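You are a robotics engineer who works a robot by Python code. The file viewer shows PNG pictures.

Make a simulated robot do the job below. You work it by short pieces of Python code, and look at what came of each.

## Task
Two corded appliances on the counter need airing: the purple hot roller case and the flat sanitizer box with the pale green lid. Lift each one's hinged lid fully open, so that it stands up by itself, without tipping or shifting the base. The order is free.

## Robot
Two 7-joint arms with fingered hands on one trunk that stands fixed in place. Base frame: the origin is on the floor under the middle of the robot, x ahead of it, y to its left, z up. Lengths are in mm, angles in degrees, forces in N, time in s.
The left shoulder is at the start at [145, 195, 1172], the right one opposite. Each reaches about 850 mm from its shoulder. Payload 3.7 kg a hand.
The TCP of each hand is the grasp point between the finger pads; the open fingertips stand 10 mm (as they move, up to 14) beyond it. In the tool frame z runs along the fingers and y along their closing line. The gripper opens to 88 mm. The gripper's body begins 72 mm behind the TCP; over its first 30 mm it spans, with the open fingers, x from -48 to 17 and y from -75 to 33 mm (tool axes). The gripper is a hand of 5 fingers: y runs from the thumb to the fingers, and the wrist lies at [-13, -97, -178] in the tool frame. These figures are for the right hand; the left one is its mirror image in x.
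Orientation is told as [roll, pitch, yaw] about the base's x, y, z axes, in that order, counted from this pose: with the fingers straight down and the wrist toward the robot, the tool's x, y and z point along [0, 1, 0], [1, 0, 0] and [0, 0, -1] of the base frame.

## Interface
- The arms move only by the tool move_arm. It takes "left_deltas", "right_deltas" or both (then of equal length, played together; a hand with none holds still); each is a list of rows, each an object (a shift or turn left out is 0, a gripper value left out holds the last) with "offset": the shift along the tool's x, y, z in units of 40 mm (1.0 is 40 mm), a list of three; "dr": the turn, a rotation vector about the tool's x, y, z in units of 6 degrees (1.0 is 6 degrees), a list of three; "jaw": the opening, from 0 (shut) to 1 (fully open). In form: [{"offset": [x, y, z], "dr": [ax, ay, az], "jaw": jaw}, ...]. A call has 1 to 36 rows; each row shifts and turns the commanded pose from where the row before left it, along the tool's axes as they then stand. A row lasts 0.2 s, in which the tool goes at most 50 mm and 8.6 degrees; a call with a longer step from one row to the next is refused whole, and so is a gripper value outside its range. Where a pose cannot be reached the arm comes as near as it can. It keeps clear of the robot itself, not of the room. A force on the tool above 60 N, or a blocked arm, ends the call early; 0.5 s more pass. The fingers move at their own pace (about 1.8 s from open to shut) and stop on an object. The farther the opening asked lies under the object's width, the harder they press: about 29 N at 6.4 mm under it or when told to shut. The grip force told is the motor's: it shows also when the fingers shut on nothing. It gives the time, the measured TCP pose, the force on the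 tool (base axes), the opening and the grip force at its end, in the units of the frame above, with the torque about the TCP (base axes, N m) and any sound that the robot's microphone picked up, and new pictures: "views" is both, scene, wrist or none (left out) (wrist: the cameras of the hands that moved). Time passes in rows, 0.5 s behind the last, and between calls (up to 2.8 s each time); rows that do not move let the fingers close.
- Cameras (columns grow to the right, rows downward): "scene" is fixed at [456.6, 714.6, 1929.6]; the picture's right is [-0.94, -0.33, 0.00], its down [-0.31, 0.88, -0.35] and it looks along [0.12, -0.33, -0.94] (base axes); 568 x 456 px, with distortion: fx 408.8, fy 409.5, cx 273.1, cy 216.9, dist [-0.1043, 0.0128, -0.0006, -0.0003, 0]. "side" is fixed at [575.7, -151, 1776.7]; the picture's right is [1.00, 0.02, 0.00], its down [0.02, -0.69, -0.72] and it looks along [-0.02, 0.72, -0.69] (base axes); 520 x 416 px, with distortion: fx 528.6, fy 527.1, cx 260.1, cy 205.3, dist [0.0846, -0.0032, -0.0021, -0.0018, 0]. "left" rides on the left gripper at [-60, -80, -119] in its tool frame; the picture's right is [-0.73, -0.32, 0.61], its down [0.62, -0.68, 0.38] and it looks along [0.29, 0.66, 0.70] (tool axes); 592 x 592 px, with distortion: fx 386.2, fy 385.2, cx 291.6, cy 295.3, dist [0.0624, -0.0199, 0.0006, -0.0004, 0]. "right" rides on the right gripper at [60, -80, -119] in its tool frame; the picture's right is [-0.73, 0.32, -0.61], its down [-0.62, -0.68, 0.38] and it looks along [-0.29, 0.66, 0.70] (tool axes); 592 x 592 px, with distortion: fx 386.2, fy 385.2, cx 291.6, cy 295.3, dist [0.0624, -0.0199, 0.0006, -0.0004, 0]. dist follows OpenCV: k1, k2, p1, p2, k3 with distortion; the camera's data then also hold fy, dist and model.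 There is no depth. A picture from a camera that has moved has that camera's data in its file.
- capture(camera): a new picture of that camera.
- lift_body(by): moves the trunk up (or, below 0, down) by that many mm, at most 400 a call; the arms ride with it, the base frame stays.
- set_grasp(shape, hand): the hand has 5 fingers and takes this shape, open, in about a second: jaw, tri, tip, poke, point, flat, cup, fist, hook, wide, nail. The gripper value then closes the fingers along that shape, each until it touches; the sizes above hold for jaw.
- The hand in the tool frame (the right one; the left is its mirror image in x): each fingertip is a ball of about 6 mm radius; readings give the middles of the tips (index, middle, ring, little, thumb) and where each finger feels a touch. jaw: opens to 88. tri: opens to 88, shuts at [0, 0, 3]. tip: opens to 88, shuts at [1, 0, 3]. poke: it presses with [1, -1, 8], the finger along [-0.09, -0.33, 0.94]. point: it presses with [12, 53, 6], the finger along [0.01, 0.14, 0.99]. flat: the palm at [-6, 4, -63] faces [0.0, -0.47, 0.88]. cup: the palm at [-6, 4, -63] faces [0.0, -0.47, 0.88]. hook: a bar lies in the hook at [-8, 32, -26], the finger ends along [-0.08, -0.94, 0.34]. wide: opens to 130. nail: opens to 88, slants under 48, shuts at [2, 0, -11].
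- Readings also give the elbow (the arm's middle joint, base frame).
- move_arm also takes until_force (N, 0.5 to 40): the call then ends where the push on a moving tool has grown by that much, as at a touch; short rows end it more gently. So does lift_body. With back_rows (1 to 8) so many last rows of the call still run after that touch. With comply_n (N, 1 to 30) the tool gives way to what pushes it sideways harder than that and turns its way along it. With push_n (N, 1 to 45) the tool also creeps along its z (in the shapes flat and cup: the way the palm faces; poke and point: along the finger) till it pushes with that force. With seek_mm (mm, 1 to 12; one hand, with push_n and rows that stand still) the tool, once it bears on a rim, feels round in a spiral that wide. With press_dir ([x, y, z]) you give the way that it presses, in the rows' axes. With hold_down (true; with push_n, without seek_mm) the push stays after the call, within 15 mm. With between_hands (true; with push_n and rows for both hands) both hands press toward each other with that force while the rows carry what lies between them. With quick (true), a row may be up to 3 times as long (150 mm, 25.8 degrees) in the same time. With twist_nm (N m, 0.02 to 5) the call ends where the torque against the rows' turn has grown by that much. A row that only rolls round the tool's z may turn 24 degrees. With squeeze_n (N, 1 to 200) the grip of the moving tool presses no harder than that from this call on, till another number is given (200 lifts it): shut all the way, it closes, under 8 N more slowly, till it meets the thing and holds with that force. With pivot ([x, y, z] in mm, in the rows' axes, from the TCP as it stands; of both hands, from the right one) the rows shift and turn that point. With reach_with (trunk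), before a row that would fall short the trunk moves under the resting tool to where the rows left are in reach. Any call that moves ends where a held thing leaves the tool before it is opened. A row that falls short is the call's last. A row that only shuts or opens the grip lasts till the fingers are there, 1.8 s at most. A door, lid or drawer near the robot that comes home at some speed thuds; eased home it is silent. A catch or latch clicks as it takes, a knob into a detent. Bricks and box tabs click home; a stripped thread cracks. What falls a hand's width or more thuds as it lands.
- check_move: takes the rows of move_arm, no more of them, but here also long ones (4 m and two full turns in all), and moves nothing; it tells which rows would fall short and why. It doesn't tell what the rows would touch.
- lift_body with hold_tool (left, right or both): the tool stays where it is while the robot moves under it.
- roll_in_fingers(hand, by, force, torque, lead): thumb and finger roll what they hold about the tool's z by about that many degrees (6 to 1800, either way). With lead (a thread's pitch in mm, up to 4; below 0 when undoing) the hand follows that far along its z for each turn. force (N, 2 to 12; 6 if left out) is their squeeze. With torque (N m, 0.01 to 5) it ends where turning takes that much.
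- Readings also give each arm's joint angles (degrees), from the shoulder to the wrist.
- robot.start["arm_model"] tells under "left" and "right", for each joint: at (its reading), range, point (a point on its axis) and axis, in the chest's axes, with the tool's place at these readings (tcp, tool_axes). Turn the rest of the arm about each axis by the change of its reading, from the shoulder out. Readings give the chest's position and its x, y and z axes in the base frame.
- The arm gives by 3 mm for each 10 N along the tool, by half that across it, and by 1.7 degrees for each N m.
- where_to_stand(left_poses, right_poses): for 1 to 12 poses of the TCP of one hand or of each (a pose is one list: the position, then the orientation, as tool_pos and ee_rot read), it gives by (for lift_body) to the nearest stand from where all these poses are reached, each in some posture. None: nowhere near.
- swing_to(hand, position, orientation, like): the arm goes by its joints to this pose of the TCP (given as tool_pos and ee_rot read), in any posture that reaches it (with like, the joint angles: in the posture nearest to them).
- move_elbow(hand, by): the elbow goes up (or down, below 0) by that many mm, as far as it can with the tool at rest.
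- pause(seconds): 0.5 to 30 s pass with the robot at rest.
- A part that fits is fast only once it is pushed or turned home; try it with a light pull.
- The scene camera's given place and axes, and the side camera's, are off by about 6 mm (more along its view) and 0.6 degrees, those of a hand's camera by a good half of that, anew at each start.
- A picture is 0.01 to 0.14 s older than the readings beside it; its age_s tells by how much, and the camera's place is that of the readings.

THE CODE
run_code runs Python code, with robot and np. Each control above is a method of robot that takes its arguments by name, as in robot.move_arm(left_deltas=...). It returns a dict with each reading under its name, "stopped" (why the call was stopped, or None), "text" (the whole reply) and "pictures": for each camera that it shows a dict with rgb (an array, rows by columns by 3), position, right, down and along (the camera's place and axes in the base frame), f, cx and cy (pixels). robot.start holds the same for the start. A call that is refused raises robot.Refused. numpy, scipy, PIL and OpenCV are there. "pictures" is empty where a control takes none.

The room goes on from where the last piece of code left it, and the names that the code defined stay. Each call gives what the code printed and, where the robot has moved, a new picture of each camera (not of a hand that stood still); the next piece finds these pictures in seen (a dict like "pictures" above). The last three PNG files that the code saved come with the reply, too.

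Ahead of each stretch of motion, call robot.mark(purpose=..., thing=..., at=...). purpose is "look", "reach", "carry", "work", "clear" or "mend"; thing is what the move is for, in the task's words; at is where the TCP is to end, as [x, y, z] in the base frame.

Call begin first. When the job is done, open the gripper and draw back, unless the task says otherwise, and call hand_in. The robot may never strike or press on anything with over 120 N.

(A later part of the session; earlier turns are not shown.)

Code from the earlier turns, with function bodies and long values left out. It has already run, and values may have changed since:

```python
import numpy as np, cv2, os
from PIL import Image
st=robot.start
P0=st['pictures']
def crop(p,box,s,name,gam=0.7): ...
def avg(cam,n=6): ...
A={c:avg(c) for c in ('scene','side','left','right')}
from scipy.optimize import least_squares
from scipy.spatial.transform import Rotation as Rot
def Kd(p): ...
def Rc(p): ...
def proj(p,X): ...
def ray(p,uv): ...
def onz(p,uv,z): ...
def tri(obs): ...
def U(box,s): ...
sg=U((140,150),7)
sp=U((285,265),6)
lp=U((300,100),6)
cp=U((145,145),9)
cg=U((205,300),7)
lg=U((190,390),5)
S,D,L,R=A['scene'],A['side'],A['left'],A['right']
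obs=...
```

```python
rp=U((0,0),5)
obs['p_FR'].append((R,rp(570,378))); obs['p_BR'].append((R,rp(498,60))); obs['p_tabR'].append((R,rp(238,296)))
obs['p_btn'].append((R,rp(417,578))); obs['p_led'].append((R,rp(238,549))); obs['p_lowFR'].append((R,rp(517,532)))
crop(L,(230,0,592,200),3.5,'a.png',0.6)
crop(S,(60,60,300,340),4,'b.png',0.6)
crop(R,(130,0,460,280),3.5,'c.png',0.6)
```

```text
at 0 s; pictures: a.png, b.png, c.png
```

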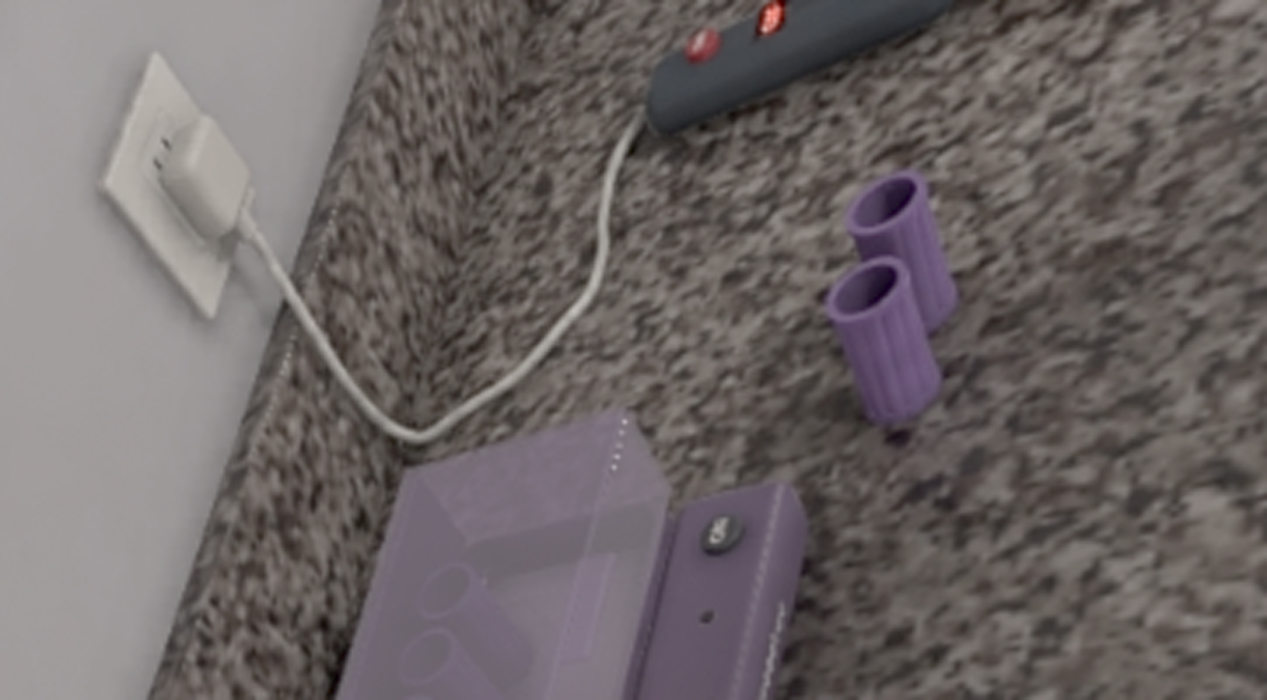

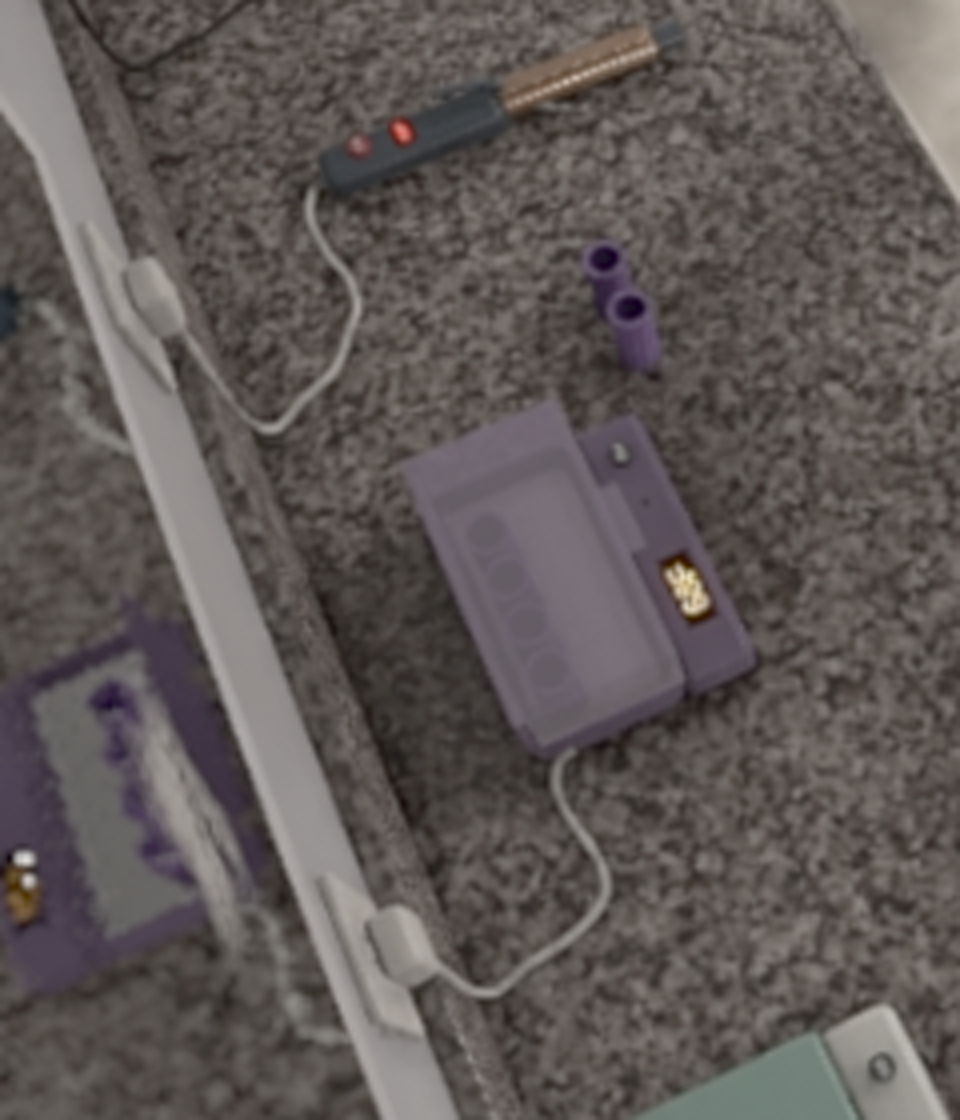

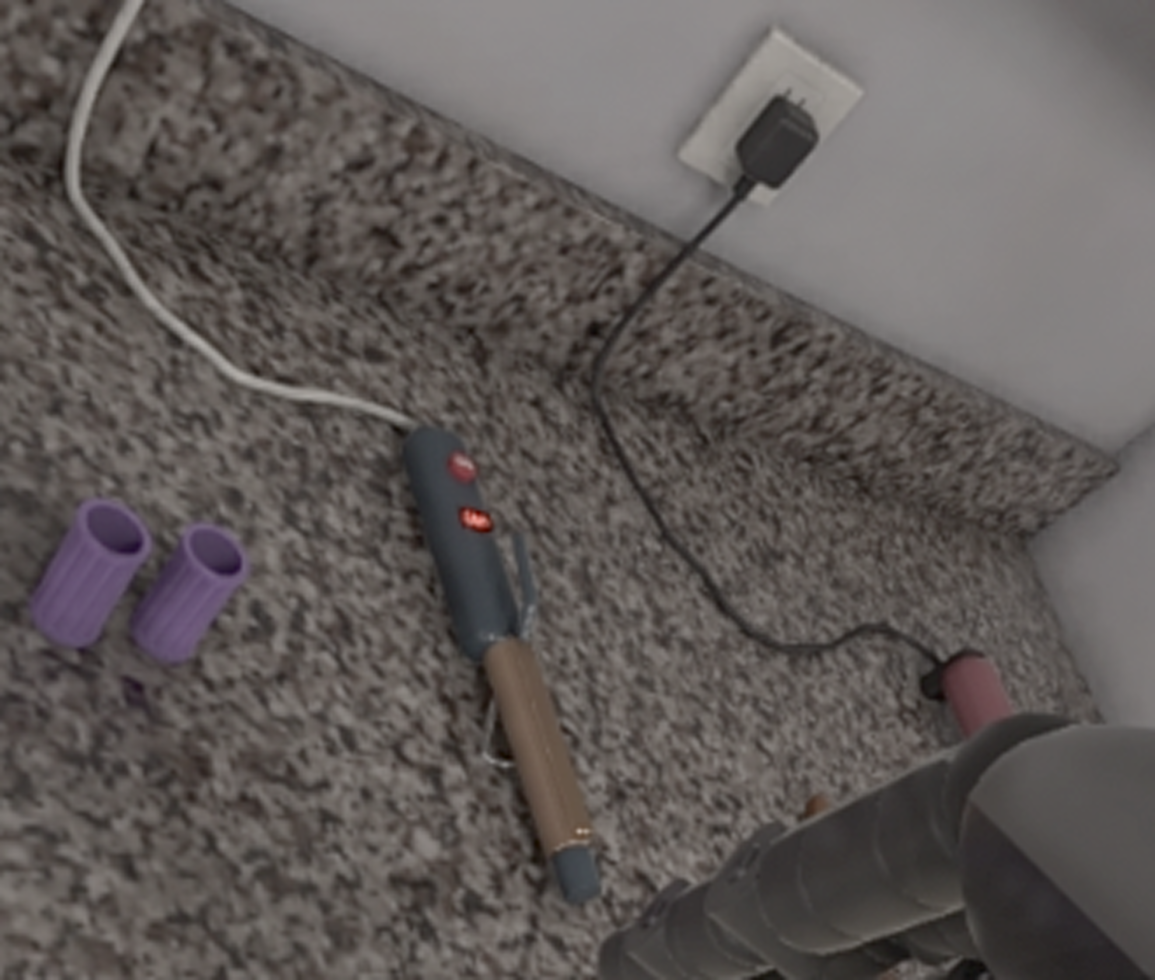

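```python
l2=U((230,0),3.5); s2=U((60,60),4); r2=U((130,0),3.5); d2=U((0,0),2.5)
obs.update({
'roll1':[(L,l2(868,288)),(S,s2(632,306)),(R,r2(114,531))],
'roll2':[(L,l2(887,202)),(S,s2(605,259)),(R,r2(215,553))],
'ironbtn':[(L,l2(702,43)),(S,s2(359,145)),(R,r2(462,465))],
'irondisp':[(L,l2(771,17)),(S,s2(402,131)),(R,r2(476,520))],
'out1_TR':[(L,l2(156,52)),(S,s2(86,222))],
'out1_BL':[(L,l2(211,318)),(S,s2(176,392))],
'out2_TR':[(D,d2(917,437)),(S,s2(328,874))],
'out2_BL':[(D,d2(828,466)),(S,s2(420,1037))],
'mark':[(L,l2(897,435)),(S,s2(653,374)),(R,r2(135,690))],
})
cams=[S,D,L,R]
def adj(p,d):
    q=dict(p); M=Rot.from_rotvec(np.radians(d[3:])).as_matrix()
    q['position']=p['position']+d[:3]
    for k in('right','down','along'): q[k]=M@p[k]
    return q
keys=list(obs)
X0=np.array([tri(obs[k])[0] for k in keys])
sig=[(5,.5),(5,.5),(2.5,.3),(2.5,.3)]
def idx(p): return [i for i,c in enumerate(cams) if c is p][0]
def res(x):
    ds=x[:24].reshape(4,6); X=x[24:].reshape(-1,3); cs=[adj(c,d) for c,d in zip(cams,ds)]
    r=[]
    for d,s in zip(ds,sig): r+=list(d[:3]/s[0])+list(d[3:]/s[1])
    for k,Xi in zip(keys,X):
        for p,uv in obs[k]: r+=list((proj(cs[idx(p)],Xi)[0]-uv)/0.5)
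    Z=dict(zip(keys,X))
    for g in(['g_FR','g_FL','g_BR','g_BL'],['p_FR','p_FL','p_BR','p_BL']):
        m=np.mean([Z[k][2] for k in g]); r+=[(Z[k][2]-m)/1. for k in g]
    return np.array(r)
sol=least_squares(res,np.r_[np.zeros(24),X0.ravel()],loss='soft_l1')
ds=sol.x[:24].reshape(4,6); print(np.round(ds,2).tolist())
Z=dict(zip(keys,sol.x[24:].reshape(-1,3)))
C=[adj(c,d) for c,d in zip(cams,ds)]
bb=np.array([1,1,0])/2**.5; ll=np.array([-1,1,0])/2**.5; kk=np.array([0,0,1.])
for k in keys:
    print(k,Z[k],'b,l',np.array([Z[k]@bb,Z[k]@ll]),[round(float(np.linalg.norm(proj(C[idx(p)],Z[k])[0]-uv)),1) for p,uv in obs[k]])
zc=Z['mark'][2]
for uv in [(0,655),(335,1040)]:
    X=onz(C[1],d2(*uv),zc); print('edge',X,X@bb)
for uv in [(250,30),(500,440)]:
    X=onz(C[0],uv,zc); print('edge',X,X@bb)
```

```text
[[0.08, -1.29, -0.16, 0.3, 0.02, -0.09], [-0.11, 2.49, 1.19, 0.1, -0.56, 0.18], [0.4, 0.76, 0.93, -0.02, 0.2, -0.07], [-0.39, -1.05, -1.25, -0.09, 0.13, 0.06]]
g_FR [516.  618.  949.2] b,l [801.8  72.1] [0.4, 0.4, 0.1]
g_FL [345.3 784.7 948. ] b,l [799.  310.6] [0.3, 0.6]
g_BR [602.8 705.  948.3] b,l [924.8  72.3] [0.3, 0.3]
g_BL [432.  874.4 948.6] b,l [923.7 312.9] [0.6, 0.2, 0.3]
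g_tabR [439.2 677.  950. ] b,l [789.3 168.1] [0.0, 0.0]
g_tabL [405.4 711.3 948.1] b,l [789.6 216.3] [0.4, 0.3, 0.2]
g_btn [471.3 621.5 921.2] b,l [772.7 106.2] [0.4, 0.2, 0.1]
g_led [441.1 648.  918.5] b,l [770.1 146.3] [0.1, 0.1]
g_dispFR [384.3 690.3 916.1] b,l [759.9 216.4] [0.5, 0.4, 0.3]
g_dispBR [399.2 703.7 918.2] b,l [779.8 215.3] [0.1, 0.1, 0.0]
p_FR [816.2 289.6 969.8] b,l [ 782.  -372.4] [0.7, 1.7, 0.3, 0.9]
p_FL [672.4 430.7 969.7] b,l [ 780.  -170.9] [0.3, 0.1]
p_BR [892.9 367.5 970.3] b,l [ 891.2 -371.5] [0.4, 0.2, 0.3, 0.2]
p_BL [749.9 508.7 970.4] b,l [ 890.  -170.5] [0.3, 0.2, 0.4]
p_tabR [751.3 333.9 973.6] b,l [ 767.3 -295.2] [0.3, 0.3, 1.7, 0.7]
p_tabL [718.2 368.3 970.6] b,l [ 768.3 -247.4] [0.6, 0.2, 0.2]
p_btn [774.9 290.8 917.1] b,l [ 753.5 -342.3] [0.3, 0.2, 0.2, 0.2]
p_led [745.4 318.  912.9] b,l [ 752.  -302.2] [0.3, 0.3, 0.1, 0.2]
p_lowFR [815.5 289.5 915.9] b,l [ 781.4 -371.9] [0.3, 0.3, 0.5]
p_lowFL [671.7 430.8 918.9] b,l [ 779.6 -170.4] [0.5, 0.6, 0.4]
p_lowBL [744.7 502.8 918.6] b,l [ 882.1 -171.1] [0.0, 0.1]
roll1 [803.2 191.8 938. ] b,l [ 703.6 -432.3] [0.2, 0.4, 0.2]
roll2 [835.9 160.2 937.4] b,l [ 704.4 -477.8] [0.1, 0.3, 0.1]
ironbtn [1064.9  111.6  910.9] b,l [ 831.9 -674.1] [0.1, 0.3, 0.2]
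irondisp [1041.3   86.8  907.2] b,l [ 797.7 -675. ] [0.2, 0.2, 0.2]
out1_TR [1084.7  330.6 1109.6] b,l [1000.7 -533.2] [0.1, 0.1]
out1_BL [1025.2  388.3 1028.4] b,l [ 999.5 -450.4] [0.0, 0.0]
out2_TR [ 767.4  642.3 1112.9] b,l [996.8 -88.4] [0.3, 0.3]
out2_BL [ 712.   700.1 1030.1] b,l [998.5  -8.4] [0.1, 0.1]
mark [879.6 167.4 780.8] b,l [ 740.4 -503.6] [0.2, 18.6, 4.2]
edge [-59.3 676.5 780.8] 436.3751849403004
edge [333.7 306.7 780.8] 452.8437689184931
edge [ 917.9 -354.5  780.8] 398.38955521448827
edge [-174.6  710.1  780.8] 378.6044547520013
at 0 s; pictures: none, as the robot has not moved
```

```python
del obs['mark']; keys=list(obs); X0=np.array([tri(obs[k])[0] for k in keys])
sol=least_squares(res,np.r_[np.zeros(24),X0.ravel()],loss='soft_l1')
ds=sol.x[:24].reshape(4,6); Z=dict(zip(keys,sol.x[24:].reshape(-1,3))); C=[adj(c,d) for c,d in zip(cams,ds)]
def BL(X): X=np.array(X); return np.array([X@bb,X@ll,X[2]])
def W(b,l,z): return b*bb+l*ll+z*kk
for k in keys[:21]: print(k,BL(Z[k]))
print('counter', BL(tri([(C[0],cg(855,722)),(C[1],sg(112,450))])[0]))
for z in (880,):
    print([BL(onz(C[1],uv,z)) for uv in (d2(0,655),d2(335,1040),sg(570,838),sg(945,590))],[BL(onz(C[0],uv,z)) for uv in [(250,30),(500,440)]])
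R0=np.array([[0,1,0],[1,0,0],[0,0,-1.]]).T
def Rof(rpy): return Rot.from_euler('xyz',rpy,degrees=True).as_matrix()@R0
def rpy(Rm): return Rot.from_matrix(Rm@R0.T).as_euler('xyz',degrees=True)
def Ra(a,yaw=45): return Rof([0,a-90,yaw])
print(Ra(35).round(2).tolist())
cur=st
def pose(r=None):
    r=r or cur; return np.array(r['left_tool_pos'],float),Rof(r['left_ee_rot'])
def rows_from(poses,jaws=None,start=None):
    p,Rm=start or pose(); out=[]
    for i,(q,Q) in enumerate(poses):
        row={'offset':(Rm.T@(q-p)/40).tolist(),'dr':(np.degrees(Rot.from_matrix(Rm.T@Q).as_rotvec())/6).tolist()}
        if jaws is not None: row['jaw']=float(jaws[i] if np.ndim(jaws) else jaws)
        out.append(row); p,Rm=q,Q
    return out
def slerp(Ra_,Rb_,t): return Ra_@Rot.from_rotvec(t*Rot.from_matrix(Ra_.T@Rb_).as_rotvec()).as_matrix()
def ease(t): return t*t*(3-2*t)
def bez(P,t):
    P=[np.array(x,float) for x in P]
    while len(P)>1: P=[(1-t)*a+t*b for a,b in zip(P[:-1],P[1:])]
    return P[0]
TH=np.array([0,-26,4.])
def thumb_pose(X,Rm): return (X-Rm@TH,Rm)
p0,Rs=pose()
pe,Re=thumb_pose(W(757,192,946),Ra(35))
N=14
path=[(bez([p0,pe+W(-45,0,70),pe],ease(i/N)),slerp(Rs,Re,ease(i/N))) for i in range(1,N+1)]
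rows=rows_from(path,jaws=0.45)
print(pe,[round(np.linalg.norm(r['offset'])*40) for r in rows],[round(np.linalg.norm(r['dr'])*6,1) for r in rows])
def arc(H,l,th,r,n):
    t=np.radians(th); return W(H[0]-r*np.cos(t)+n*np.sin(t),l,H[1]+r*np.sin(t)+n*np.cos(t))
HG=(924,946); HP=(890,968)
rest=[thumb_pose(W(796,192,930),Ra(35))]+[thumb_pose(arc(HG,192,t,120,-10),Ra(35-t/11)) for t in (20,50,80,110)]
rest+=[thumb_pose(W(800,120,1080),Ra(30)),thumb_pose(W(700,-150,1020),Ra(32)),thumb_pose(W(735,-271,955),Ra(32)),thumb_pose(W(773,-271,950),Ra(32))]+[thumb_pose(arc(HP,-271,t,118,-9),Ra(32+t/6)) for t in (20,50,80,115)]
print(robot.check_move(left_deltas=rows_from(path+rest))['text'])
```

```text
g_FR [801.7  72.2 949.2]
g_FL [799.  310.9 948. ]
g_BR [924.7  72.3 948.3]
g_BL [923.7 313.1 948.6]
g_tabR [789.1 168.2 950. ]
g_tabL [789.5 216.5 948.1]
g_btn [772.6 106.3 921.2]
g_led [770.  146.4 918.5]
g_dispFR [759.7 216.5 916. ]
g_dispBR [779.7 215.5 918.2]
p_FR [ 781.7 -372.3  970. ]
p_FL [ 779.8 -170.8  969.9]
p_BR [ 891.  -371.4  970.5]
p_BL [ 889.7 -170.5  970.6]
p_tabR [ 767.1 -295.1  973.7]
p_tabL [ 768.1 -247.4  970.8]
p_btn [ 753.3 -342.3  917.3]
p_led [ 751.7 -302.3  913. ]
p_lowFR [ 781.2 -371.9  916.1]
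p_lowFL [ 779.3 -170.3  919.1]
p_lowBL [ 881.7 -170.9  919. ]
counter [750.9 314.3 880. ]
[array([422.8, 417.8, 880. ]), array([437.7, -68. , 880. ]), array([754.2,  75.7, 880. ]), array([914.1,  71.6, 880. ])] [array([ 434.9, -805.5,  880. ]), array([416.8, 588.2, 880. ])]
[[-0.71, 0.41, 0.58], [0.71, 0.41, 0.58], [-0.0, 0.82, -0.57]]
[407.7 679.3 969.6] [8, 22, 33, 40, 43, 43, 40, 36, 30, 24, 18, 12, 7, 2] [np.float64(1.0), np.float64(2.9), np.float64(4.4), np.float64(5.6), np.float64(6.5), np.float64(7.1), np.float64(7.4), np.float64(7.4), np.float64(7.1), np.float64(6.5), np.float64(5.6), np.float64(4.4), np.float64(2.9), np.float64(1.0)]
every row is in reach
left fingertips at the last pose, as now bent (base frame): [[894.0, 505.0, 1128.0], [885.0, 515.0, 1128.0], [874.0, 524.0, 1130.0], [857.0, 525.0, 1141.0], [836.0, 453.0, 1067.0]]
at 0 s; pictures: scene, side
```

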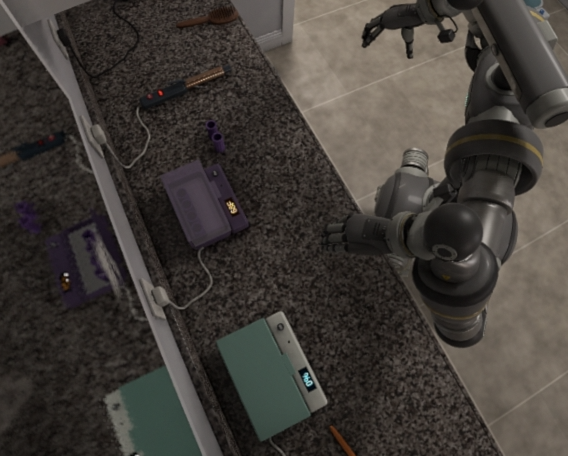

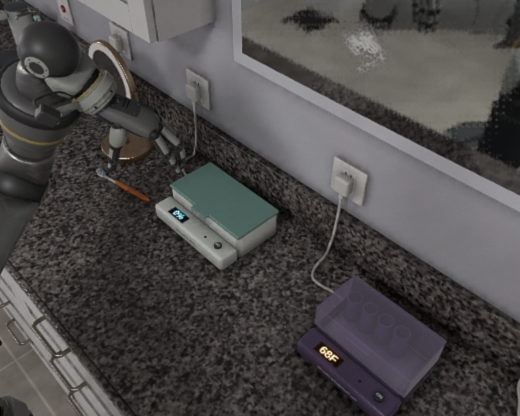

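```python
AM=st['arm_model']['left']
def fk(q,r=None):
    r=r or cur
    pts=np.array(AM['point'],float); ax=np.array(AM['axis'],float); ax/=np.linalg.norm(ax,axis=1)[:,None]
    Rm=np.eye(3); t=np.zeros(3); out=[]
    for i in range(7):
        out.append(Rm@pts[i]+t)
        Q=Rot.from_rotvec(ax[i]*np.radians(q[i]-AM['at'][i])).as_matrix()
        t=t+Rm@(pts[i]-Q@pts[i]); Rm=Rm@Q
    Cx=np.array(r['chest axes']).T; c=np.array(r['chest position'])
    return Cx@(Rm@np.array(AM['tcp'])+t)+c, Cx@Rm@np.array(AM['tool_axes']).T,[Cx@o+c for o in out]
def ik(q0,p,Rm):
    def f(q):
        a,B,_=fk(q); return np.r_[a-p,200*Rot.from_matrix(B@Rm.T).as_rotvec(),0.02*(q-q0)]
    lo,hi=np.array(AM['range']).T
    return least_squares(f,np.clip(q0,lo+.1,hi-.1),bounds=(lo,hi)).x
q=np.array(st['left_joint angles'])
for p,Rm in path+rest:
    q=ik(q,p,Rm); a,B,o=fk(q); print(q.round(),'elbow',BL(o[3]).round(),'wrist',BL(o[5]).round(),'err',round(np.linalg.norm(a-p),1))
```

```text
[   9.   82.   72.  111.   93. -115.   15.] elbow [ 481.  267. 1156.] wrist [ 550.  140. 1428.] err 0.0
[   9.   78.   73.  113.   89. -114.   12.] elbow [ 477.  269. 1132.] wrist [ 550.  151. 1407.] err 0.0
[   8.   72.   74.  116.   83. -113.    9.] elbow [ 467.  270. 1096.] wrist [ 551.  167. 1375.] err 0.0
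[   7.   64.   75.  118.   76. -109.    4.] elbow [ 450.  268. 1055.] wrist [ 551.  185. 1335.] err 0.0
[   6.   56.   76.  121.   68. -103.   -2.] elbow [ 427.  262. 1013.] wrist [ 551.  201. 1289.] err 0.0
[  6.  47.  76. 122.  62. -94.  -7.] elbow [400. 250. 973.] wrist [ 551.  215. 1240.] err 0.0
[  6.  39.  75. 122.  56. -85. -12.] elbow [374. 232. 938.] wrist [ 552.  224. 1190.] err 0.0
[  8.  32.  73. 121.  51. -75. -16.] elbow [352. 208. 910.] wrist [ 553.  229. 1143.] err 0.0
[ 10.  26.  72. 119.  47. -65. -20.] elbow [336. 181. 888.] wrist [ 555.  229. 1100.] err 0.0
[ 12.  21.  71. 117.  45. -56. -23.] elbow [325. 155. 873.] wrist [ 558.  224. 1063.] err 0.0
[ 14.  17.  70. 115.  44. -48. -26.] elbow [318. 134. 863.] wrist [ 561.  218. 1033.] err 0.0
[ 16.  14.  70. 113.  44. -42. -28.] elbow [313. 117. 858.] wrist [ 564.  212. 1011.] err 0.0
[ 16.  13.  69. 112.  44. -37. -30.] elbow [311. 108. 855.] wrist [566. 207. 997.] err 0.0
[ 17.  12.  69. 112.  44. -36. -30.] elbow [310. 105. 854.] wrist [567. 205. 992.] err 0.0
[ 19.  16.  66. 102.  45. -31. -33.] elbow [336. 110. 862.] wrist [606. 205. 976.] err 0.0
[ 23.  20.  67. 104.  41. -36. -30.] elbow [364. 107. 871.] wrist [ 617.  205. 1018.] err 0.0
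[ 29.  26.  65. 101.  38. -38. -28.] elbow [407. 109. 893.] wrist [ 646.  205. 1063.] err 0.0
[ 35.  33.  60.  90.  39. -32. -30.] elbow [450. 116. 925.] wrist [ 699.  205. 1084.] err 0.0
[ 38.  43.  50.  71.  50. -18. -36.] elbow [480. 139. 964.] wrist [ 761.  205. 1075.] err 0.0
[ 38.  18.  60. 117.  22. -50. -21.] elbow [412.  45. 887.] wrist [ 607.  133. 1110.] err 0.0
[ 38. -23.  30. 127. -30. -33.  -6.] elbow [ 250. -138.  888.] wrist [ 508. -137. 1056.] err 0.0
[ 43. -23.  24. 100. -79. -23.  43.] elbow [ 266. -157.  901.] wrist [ 543. -258.  991.] err 0.0
[ 47. -18.  26.  92. -80. -23.  47.] elbow [ 302. -155.  906.] wrist [ 581. -258.  986.] err 0.0
[ 51. -16.  23.  97. -63. -33.  29.] elbow [ 325. -161.  916.] wrist [ 587. -258. 1047.] err 0.0
[ 62. -11.  23.  93. -53. -43.  18.] elbow [ 375. -175.  952.] wrist [ 623. -258. 1116.] err 0.0
[ 73.  -5.  26.  80. -50. -47.  16.] elbow [ 431. -179. 1001.] wrist [ 682. -258. 1162.] err 0.0
[ 86.   4.  28.  53. -52. -43.  23.] elbow [ 491. -160. 1068.] wrist [ 762. -258. 1176.] err 0.0
at 0 s; pictures: none, as the robot has not moved
```

```python
def ik_el(q0,p,Rm,ez):
    def f(q):
        a,B,o=fk(q); return np.r_[a-p,200*Rot.from_matrix(B@Rm.T).as_rotvec(),0.3*(o[3][2]-ez),0.002*(q-q0)]
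    lo,hi=np.array(AM['range']).T
    return least_squares(f,np.clip(q0,lo+.1,hi-.1),bounds=(lo,hi)).x
q0=np.array(st['left_joint angles'])
ps,Rsw=thumb_pose(W(722,192,972),Ra(35))
print(ps,rpy(Rsw))
for ez in (1040,1100):
    q=q0
    for i in range(1,7): q=ik_el(q,p0+(ps-p0)*i/6,slerp(Rs,Rsw,i/6),q0[0]*0+1164+(ez-1164)*i/6)
    q1=q; print('ez',ez,q1.round())
    for t in np.linspace(0,1,6):
        a,B,o=fk(q0+(q1-q0)*t); print('   tcp',BL(a).round(),'elbow',BL(o[3]).round(),'wrist',BL(o[5]).round())
    for p,Rm in [path[-1]]+rest:
        q=ik(q,p,Rm); a,B,o=fk(q); print(q.round(),'elbow',BL(o[3]).round(),'wrist',BL(o[5]).round(),'err',round(np.linalg.norm(a-p),1))
```

```text
[383.  654.5 995.6] [  0. -55.  45.]
ez 1040 [-42.  39.  55. 120. -33. -32.  96.]
   tcp [ 610.   59. 1260.] elbow [ 483.  266. 1166.] wrist [ 550.  136. 1438.]
   tcp [ 709.   63. 1190.] elbow [ 467.  275. 1114.] wrist [ 600.  126. 1349.]
   tcp [ 777.  107. 1124.] elbow [ 432.  290. 1071.] wrist [ 622.  129. 1254.]
   tcp [ 800.  160. 1077.] elbow [ 383.  309. 1043.] wrist [ 616.  145. 1161.]
   tcp [ 783.  191. 1041.] elbow [ 323.  327. 1032.] wrist [ 584.  171. 1081.]
   tcp [734. 192. 996.] elbow [ 257.  342. 1040.] wrist [ 532.  205. 1018.]
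[-35.  42.  50. 112. -38. -29.  98.] elbow [ 286.  328. 1019.] wrist [567. 205. 992.] err 0.0
[-27.  45.  45. 102. -41. -26. 100.] elbow [ 319.  314. 1005.] wrist [606. 205. 976.] err 0.0
[-32.  50.  51. 104. -34. -28.  98.] elbow [ 333.  325. 1033.] wrist [ 617.  205. 1018.] err 0.0
[-33.  56.  56. 101. -29. -28.  97.] elbow [ 362.  325. 1058.] wrist [ 646.  205. 1063.] err 0.0
[-26.  64.  52.  90. -32. -25. 101.] elbow [ 408.  307. 1073.] wrist [ 699.  205. 1084.] err 0.0
[  4.  67.  32.  71. -48. -16. 109.] elbow [ 458.  260. 1055.] wrist [ 761.  205. 1075.] err 0.0
[-29.  56.  56. 117. -15. -43.  79.] elbow [ 368.  319. 1051.] wrist [ 607.  133. 1109.] err 0.0
[ 26.  27.  -2. 127. -44. -70.  50.] elbow [395.  91. 882.] wrist [ 508. -137. 1056.] err 0.0
[ 40.  16. -15. 100. -60. -64.  64.] elbow [404.  -4. 884.] wrist [ 543. -258.  991.] err 0.0
[ 43.  18. -14.  92. -59. -60.  67.] elbow [422. -10. 896.] wrist [ 581. -258.  986.] err 0.0
[ 48.  18. -12.  97. -50. -64.  56.] elbow [440. -23. 911.] wrist [ 587. -258. 1047.] err 0.0
[ 58.  19. -10.  93. -39. -67.  46.] elbow [474. -47. 948.] wrist [ 623. -258. 1116.] err 0.0
[ 69.  20.  -8.  80. -32. -65.  42.] elbow [504. -69. 996.] wrist [ 682. -258. 1162.] err 0.0
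[ 82.  21.  -7.  53. -29. -55.  42.] elbow [ 530.  -91. 1062.] wrist [ 762. -258. 1176.] err 0.0
ez 1100 [-56.  46.  56. 120. -41. -40. 114.]
   tcp [ 610.   59. 1260.] elbow [ 483.  266. 1166.] wrist [ 550.  136. 1438.]
   tcp [ 711.   64. 1183.] elbow [ 468.  276. 1122.] wrist [ 603.  115. 1348.]
   tcp [ 778.  112. 1114.] elbow [ 435.  294. 1089.] wrist [ 626.  113. 1249.]
   tcp [ 800.  167. 1070.] elbow [ 389.  317. 1072.] wrist [ 620.  129. 1155.]
   tcp [ 784.  193. 1040.] elbow [ 335.  341. 1075.] wrist [ 586.  162. 1075.]
   tcp [734. 192. 996.] elbow [ 278.  360. 1100.] wrist [ 532.  205. 1018.]
[-50.  51.  50. 112. -45. -39. 118.] elbow [ 311.  350. 1084.] wrist [567. 205. 992.] err 0.0
[-44.  56.  45. 102. -48. -38. 122.] elbow [ 347.  338. 1077.] wrist [606. 205. 976.] err 0.0
[-48.  57.  53. 104. -41. -36. 117.] elbow [ 350.  341. 1093.] wrist [ 617.  205. 1018.] err 0.0
[-49.  61.  61. 101. -36. -34. 114.] elbow [ 371.  336. 1108.] wrist [ 646.  205. 1062.] err 0.0
[-45.  69.  60.  90. -38. -31. 118.] elbow [ 414.  317. 1119.] wrist [ 699.  205. 1084.] err 0.0
[-46.  83.  51.  71. -50. -33. 142.] elbow [ 470.  278. 1148.] wrist [ 761.  205. 1075.] err 0.0
[-61.  64.  72. 117. -22. -49. 103.] elbow [ 379.  338. 1142.] wrist [ 607.  133. 1109.] err 0.0
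[ -66.  111.   60.  127.  -13. -106.  110.] elbow [ 557.  144. 1172.] wrist [ 508. -137. 1056.] err 0.0
[ -66.  140.   49.  100.    2. -104.  127.] elbow [ 571.  -15. 1179.] wrist [ 543. -258.  991.] err 0.0
[-66. 140.  48.  92.   2. -97. 129.] elbow [ 571.  -17. 1178.] wrist [ 581. -258.  986.] err 0.0
[-59. 137.  49.  97.   7. -94. 123.] elbow [ 572.    3. 1210.] wrist [ 587. -258. 1047.] err 0.0
[-53. 134.  52.  93.  14. -84. 114.] elbow [ 569.   21. 1236.] wrist [ 623. -258. 1116.] err 0.0
[-51. 135.  55.  80.  22. -71. 106.] elbow [ 567.   16. 1244.] wrist [ 682. -258. 1162.] err 0.0
[-57. 142.  58.  53.  32. -53.  94.] elbow [ 565.  -26. 1225.] wrist [ 762. -258. 1176.] err 0.0
at 0 s; pictures: none, as the robot has not moved
```

```python
def show(r):
    global cur
    cur=r
    p,Rm=pose(r); tips=np.array(r['left_fingertips'])
    print('stopped',r['stopped'],'t',r['clock'],'tcp',BL(p),'rpy',r['left_ee_rot'],'F',BL(r['left_force']),'T',r['left_wrist_torque'],'open',r['left_opening'])
    print(' thumb',BL(p+Rm@tips[4]),tips[4],'middle',BL(p+Rm@tips[1]),'elbow',BL(r['left_elbow']),'q',r['left_joint angles'],'chest',r['chest position'])
    for k in r:
        if any(s in k for s in('touch','sound','feel')): print(' ',k,r[k])
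q=q0
for i in range(1,7): q=ik_el(q,p0+(ps-p0)*i/6,slerp(Rs,Rsw,i/6),1164+(1070-1164)*i/6)
print(q)
robot.mark(purpose='reach',thing='tab of the pale green lid of the sanitizer box',at=thumb_pose(W(796,192,930),Ra(35))[0].round().tolist())
r=robot.swing_to(hand='left',position=ps.tolist(),orientation=[0,-55,45],like=q.tolist())
print(r['text']); show(r)
```

```text
[-49.   42.2  55.3 120.4 -38.1 -35.4 105.8]
clock: 4.1
left_tool_pos: [384.6, 656.0, 994.7]
left_ee_rot: [0.1, -55.0, 44.9]
left_force: [-0.6, 0.6, 0.7]
left_wrist_torque: [0.01, 0.03, 0.0]
left_opening: 87.7
left_grasp_force: 0.1
left_shape: jaw
left_fingertips: [[-4.7, 48.6, 2.1], [9.0, 50.6, 3.1], [23.6, 49.3, 0.3], [35.4, 47.5, -15.9], [0.3, -49.0, 0.9]]
left_joint angles: [-44.3, 39.9, 55.3, 120.3, -34.6, -32.6, 99.1]
left_elbow: [-60.2, 430.1, 1049.0]
right_tool_pos: [429.3, 30.2, 1248.6]
right_ee_rot: [0.0, 0.1, 0.0]
right_force: [-0.5, 0.2, 1.0]
right_wrist_torque: [-0.01, -0.02, 0.01]
right_opening: 87.9
right_grasp_force: 0.1
right_shape: jaw
right_fingertips: [[4.8, 48.6, 1.9], [-8.8, 48.9, 3.0], [-22.7, 50.0, -0.2], [-36.2, 48.6, -16.5], [-0.1, -50.1, 1.2]]
right_joint angles: [136.0, 16.0, -63.6, 118.2, -87.3, 115.2, -79.4]
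right_elbow: [430.3, -261.6, 1332.0]
trunk travel left (down, up): [-193.0, 222.0]
chest position: [126.5, 0.6, 1179.2]
chest axes: [[0.947, 0.0, -0.3212], [0.0, 1.0, 0.0], [0.3212, 0.0, 0.947]]
stopped None t 4.1 tcp [735.8 191.9 994.7] rpy [0.1, -55.0, 44.9] F [0.  0.8 0.7] T [0.01, 0.03, 0.0] open 87.7
 thumb [708.4 192.3 954. ] [  0.3 -49.    0.9] middle [ 767.4  200.9 1034.4] elbow [ 261.6  346.7 1049. ] q [-44.3, 39.9, 55.3, 120.3, -34.6, -32.6, 99.1] chest [126.5, 0.6, 1179.2]
at 4 s; pictures: scene, left, side
```

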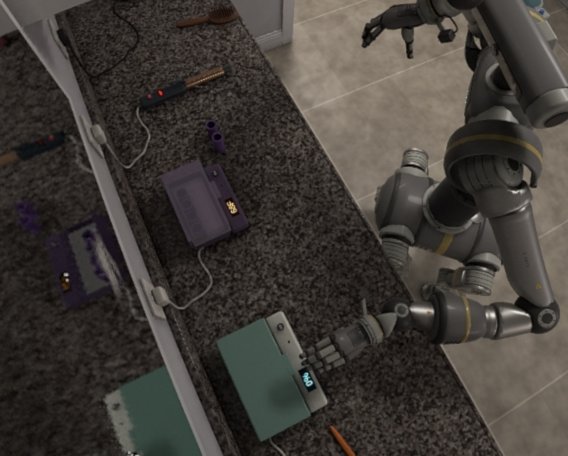

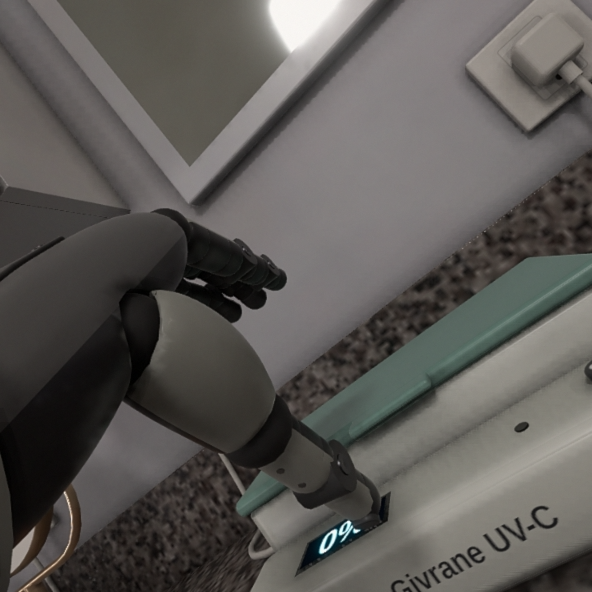

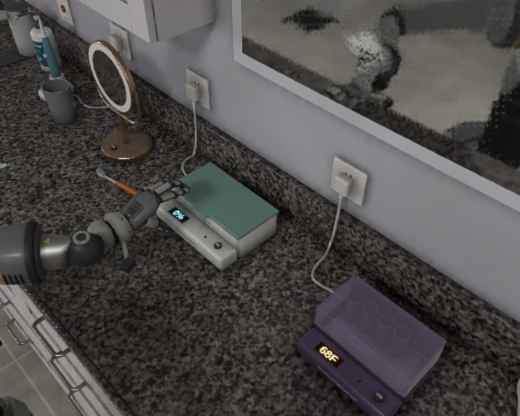

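```python
L1=avg('left',4); S1=avg('scene',4); D1=avg('side',4); r1=cur
crop(L1,(230,240,592,592),3.2,'a.png',0.6)
crop(S1,(260,280,420,400),6,'b.png',0.6)
crop(D1,(80,160,220,280),7,'c.png',0.6)
l3=U((230,240),3.2)
for k in('g_tabR','g_tabL','g_FL','g_BR','g_led','g_dispFR','g_dispBR'):
    uv=proj(L1,Z[k])[0]; print(k,(uv-np.array([230,240])+.5)*3.2-.5)
p,Rm=pose(); 
for t in cur['left_fingertips']:
    X=p+Rm@np.array(t); print('tip',(proj(L1,X)[0]-np.array([230,240]))*3.2,(proj(C[0],X)[0]-np.array([260,280])+.5)*6,(proj(C[1],X)[0]-np.array([80,160])+.5)*7)
```

```text
g_tabR [626.3 463.2]
g_tabL [392.1 635.1]
g_FL [ 23. 873.]
g_BR [970.   70.6]
g_led [936.5 614.5]
g_dispFR [507.3 927.4]
g_dispBR [513.  825.7]
tip [153.6 128.2] [250.6 453.3] [756.  211.6]
tip [ 90.7 178.3] [263.6 492.1] [732.7 183.7]
tip [ 15.3 235.2] [290.6 527.1] [694.8 163.4]
tip [-114.2  254. ] [345.  539.9] [629.9 146.1]
tip [407.8 809.1] [375.  402.7] [619.8 479. ]
at 4 s; pictures: a.png, b.png, c.png
```

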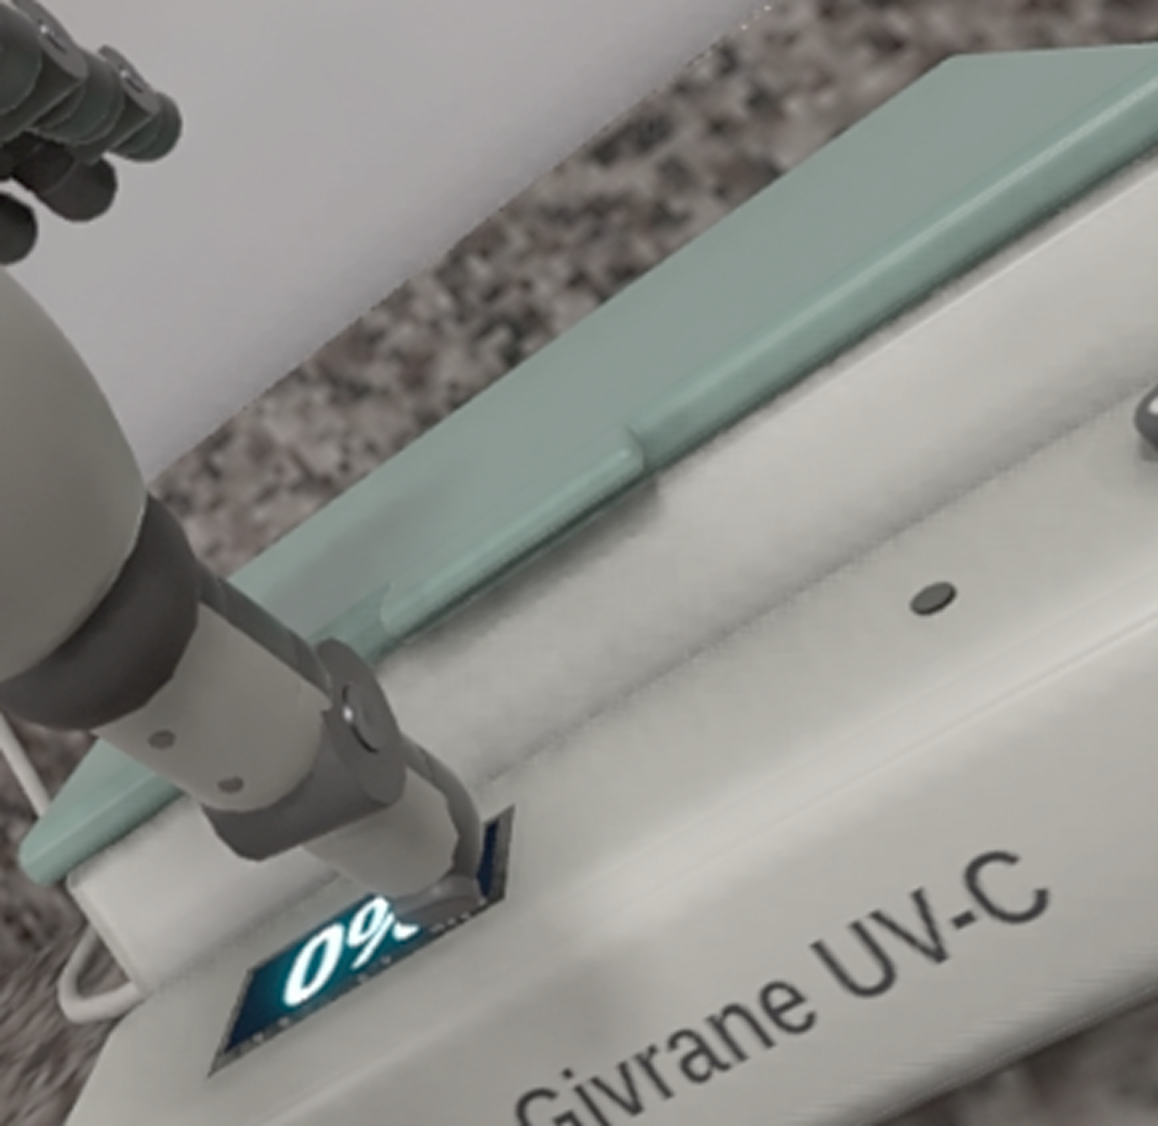

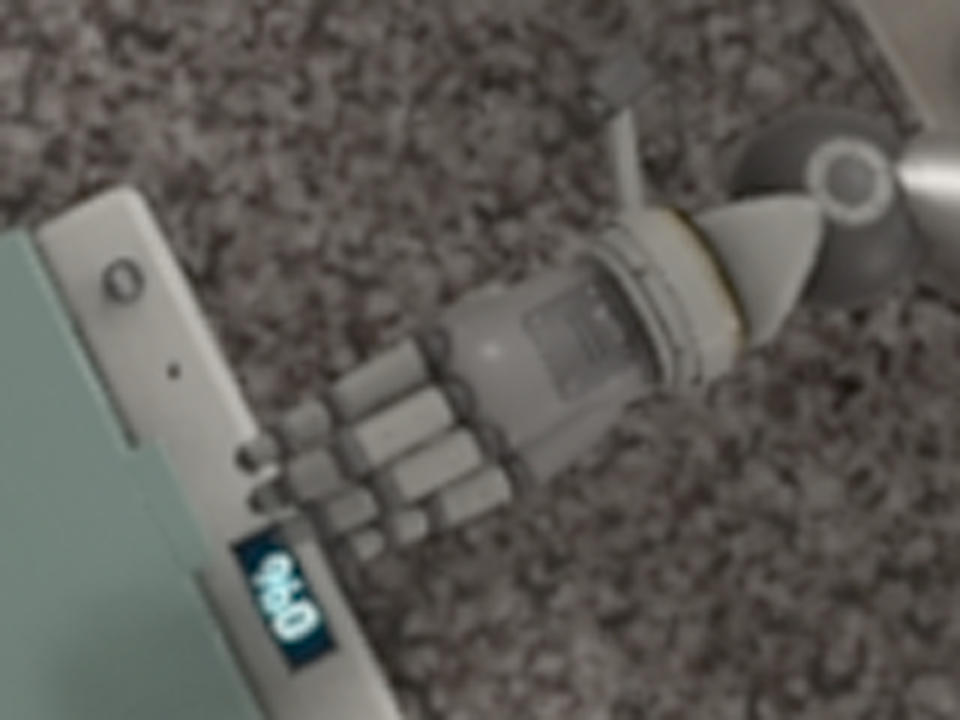

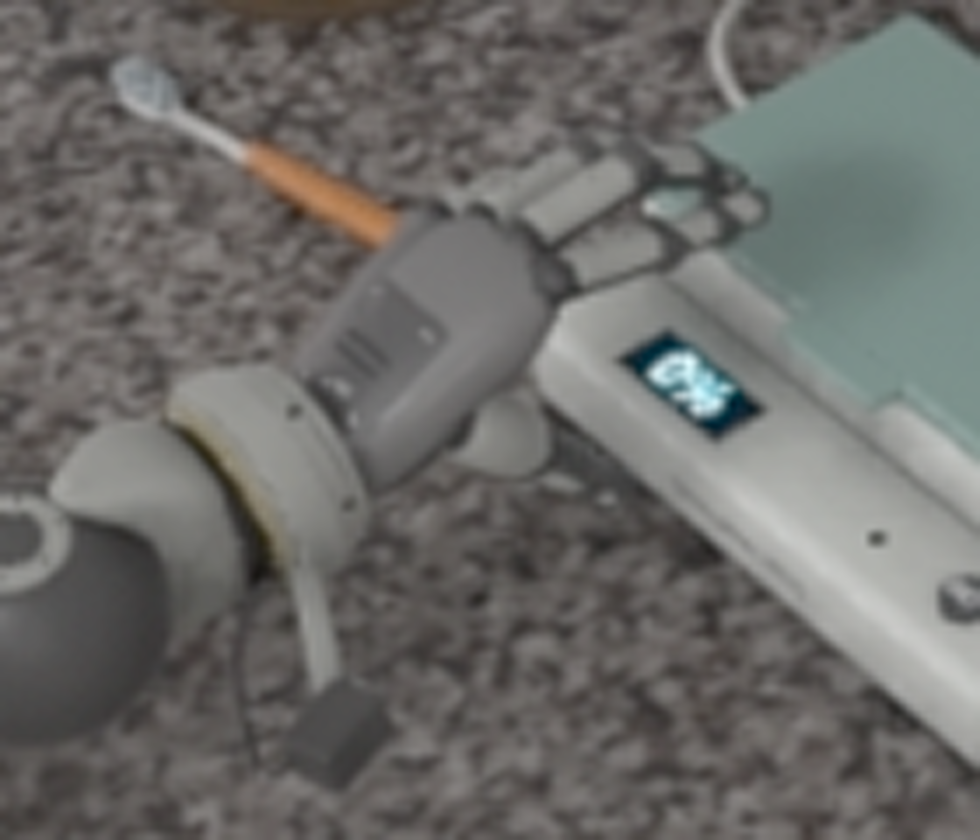

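```python
c3=U((260,280),6); d3=U((80,160),7)
# views: (picture, camera index, tool rotation for hand cams)
Rl0=Rof(st['left_ee_rot']); Rr0=Rof(st['right_ee_rot'])
VIEW={id(S):(0,np.eye(3)),id(D):(1,np.eye(3)),id(L):(2,Rl0),id(R):(3,Rr0),id(S1):(0,np.eye(3)),id(D1):(1,np.eye(3)),id(L1):(2,Rof(r1['left_ee_rot']))}
def adjv(p,ds):
    i,Q=VIEW[id(p)]; d=ds[i]; return adj(p,np.r_[Q@d[:3],Q@d[3:]])
obs['g_BR'].append((L1,l3(952,54))); obs['g_tabR'].append((L1,l3(624,440))); obs['g_tabL'].append((L1,l3(384,598)))
obs['g_led'].append((L1,l3(933,598))); obs['g_dispFR'].append((L1,l3(503,897))); obs['g_dispBR'].append((L1,l3(515,803))); obs['g_FL'].append((L1,l3(18,850)))
obs['out2_BL'].append((L1,np.array([529.,132.])))
p,Rm=pose(r1); T=[p+Rm@np.array(t) for t in r1['left_fingertips']]
known=[(L1,T[0],l3(153,128),1.),(L1,T[1],l3(85,186),1.5),(S1,T[0],c3(252,457),1.),(S1,T[1],c3(264,497),1.),(D1,T[0],d3(752,208),1.)]
def runBA():
    global Z,ds,keys
    keys=list(obs); X0=np.array([Z[k] if k in Z else tri(obs[k])[0] for k in keys])
    def res(x):
        ds=x[:24].reshape(4,6); X=x[24:].reshape(-1,3); r=[]; cache={}
        def cam(p):
            if id(p) not in cache: cache[id(p)]=adjv(p,ds)
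            return cache[id(p)]
        for d,s in zip(ds,sig): r+=list(d[:3]/s[0])+list(d[3:]/s[1])
        for k,Xi in zip(keys,X):
            for p,uv in obs[k]:
                dist=np.linalg.norm(Xi-p['position']); r+=list((proj(cam(p),Xi)[0]-uv)/np.hypot(0.45,0.6*p['f']/dist))
        for p,Xi,uv,s in known: r+=list((proj(cam(p),Xi)[0]-uv)/s)
        Zx=dict(zip(keys,X))
        for g in(['g_FR','g_FL','g_BR','g_BL'],['p_FR','p_FL','p_BR','p_BL']):
            m=np.mean([Zx[k][2] for k in g]); r+=[(Zx[k][2]-m)/1. for k in g]
        return np.array(r)
    sol=least_squares(res,np.r_[np.zeros(24),X0.ravel()],loss='soft_l1')
    ds=sol.x[:24].reshape(4,6); Z=dict(zip(keys,sol.x[24:].reshape(-1,3)))
    print(np.round(ds,2).tolist())
    for k in keys:
        if k[:2] in('g_','p_'): print(k,BL(Z[k]),[round(float(np.linalg.norm(proj(adjv(p,ds),Z[k])[0]-uv)),1) for p,uv in obs[k]])
runBA()
def onb(p,uv,b,n=bb):
    v=ray(p,uv); return p['position']+v*(b-p['position']@n)/(v@n)
La=adjv(L1,ds)
print('thumb',(proj(La,T[4])[0]-np.array([230,240])+.5)*3.2)
bt=BL(Z['g_tabR'])[0]
print('tab lower edge',BL(onb(La,l3(560,530),bt+1)),'tab top',BL(onb(La,l3(520,512),bt+1)))
print('lid lower edge',BL(onb(La,l3(900,322),bt+12)),'wall/shelf crease',BL(onz(La,l3(800,620),BL(Z['g_led'])[2]-2)))
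```

```text
[[0.75, -2.81, -1.33, 0.26, 0.04, -0.22], [-0.23, 2.9, -0.2, 0.15, -0.49, 0.12], [-0.1, -0.97, -0.49, -0.03, 0.07, 0.24], [-0.6, -1.04, 0.92, 0.03, -0.15, -0.01]]
g_FR [800.1  70.8 952.8] [0.3, 0.3, 0.1]
g_FL [798.1 308.4 952.2] [0.2, 1.0, 0.2]
g_BR [923.   72.  952.9] [0.3, 1.2, 0.8]
g_BL [921.8 309.8 952.4] [0.7, 0.2, 0.5]
g_tabR [788.1 166.2 952.8] [0.2, 0.1, 0.3]
g_tabL [787.7 213.5 953.3] [0.7, 0.6, 0.6, 1.1]
g_btn [771.6 104.9 924.1] [0.3, 0.2, 0.1]
g_led [769.2 145.3 920.1] [0.3, 0.3, 0.2]
g_dispFR [759.  214.3 919.4] [0.4, 0.3, 0.4, 0.0]
g_dispBR [779.1 213.3 920.6] [0.0, 0.4, 0.2, 0.7]
p_FR [ 779.7 -372.   972.5] [0.7, 1.7, 0.3, 1.0]
p_FL [ 778.3 -171.2  972.3] [0.3, 0.3]
p_BR [ 888.6 -371.3  973.1] [0.4, 0.3, 0.4, 0.2]
p_BL [ 887.8 -171.   973. ] [0.3, 0.2, 0.6]
p_tabR [ 765.4 -295.1  976. ] [0.3, 0.3, 1.7, 0.7]
p_tabL [ 766.5 -247.4  973. ] [0.6, 0.2, 0.2]
p_btn [ 751.6 -342.   919.9] [0.2, 0.3, 0.2, 0.2]
p_led [ 750.1 -302.2  915.6] [0.3, 0.4, 0.3, 0.3]
p_lowFR [ 779.2 -371.6  918.9] [0.2, 0.3, 0.5]
p_lowFL [ 778.  -170.7  921.7] [0.4, 0.6, 0.3]
p_lowBL [ 879.8 -171.3  922.2] [0.1, 0.1]
thumb [408.4 804.2]
tab lower edge [789.1 183.1 946.8] tab top [789.1 186.3 952.4]
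lid lower edge [800.1 124.6 942. ] wall/shelf crease [788.6 163.2 918.1]
at 4 s; pictures: none, as the robot has not moved
```

```python
def overlay(p,box,s,name,spheres=(),lines=(),gam=0.55):
    x0,y0,x1,y1=box
    b=(p['rgb'][y0:y1,x0:x1]/255.)**gam*255
    b=cv2.resize(b.astype(np.uint8),None,fx=s,fy=s,interpolation=cv2.INTER_CUBIC)
    f=lambda X:((proj(p,X)-np.array([x0,y0])+.5)*s-.5).round().astype(np.int32)
    for X,rad in spheres:
        v=X-p['position']; v/=np.linalg.norm(v); e1=np.cross(v,[0.1,0.2,1]); e1/=np.linalg.norm(e1); e2=np.cross(v,e1)
        cv2.polylines(b,[f([X+rad*(np.cos(t)*e1+np.sin(t)*e2) for t in np.linspace(0,6.283,30)])],True,(255,0,0),1)
    for ln in lines:
        pts=np.concatenate([np.linspace(a,c,8) for a,c in zip(ln[:-1],ln[1:])])
        cv2.polylines(b,[f(pts)],False,(255,255,0),1)
    Image.fromarray(b).save(name)
p,Rm=pose(r1)
grid=[[p+Rm@np.array([0,y,-50]),p+Rm@np.array([0,y,10])] for y in(-60,-50,-40)]+[[p+Rm@np.array([0,-60,z]),p+Rm@np.array([0,-30,z])] for z in(10,0,-10,-20,-30,-40)]
overlay(La,(220,380,420,560),5.5,'a.png',[(T[4],6)],grid)
overlay(adjv(D1,ds),(135,205,185,245),20,'b.png',[(T[4],6)],[],gam=0.5)
overlay(adjv(L,ds),(220,380,420,560),5.5,'c.png',[(pose(st)[0]+pose(st)[1]@np.array(st['left_fingertips'][4]),6)])
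```

```text
at 4 s; pictures: a.png, b.png, c.png
```

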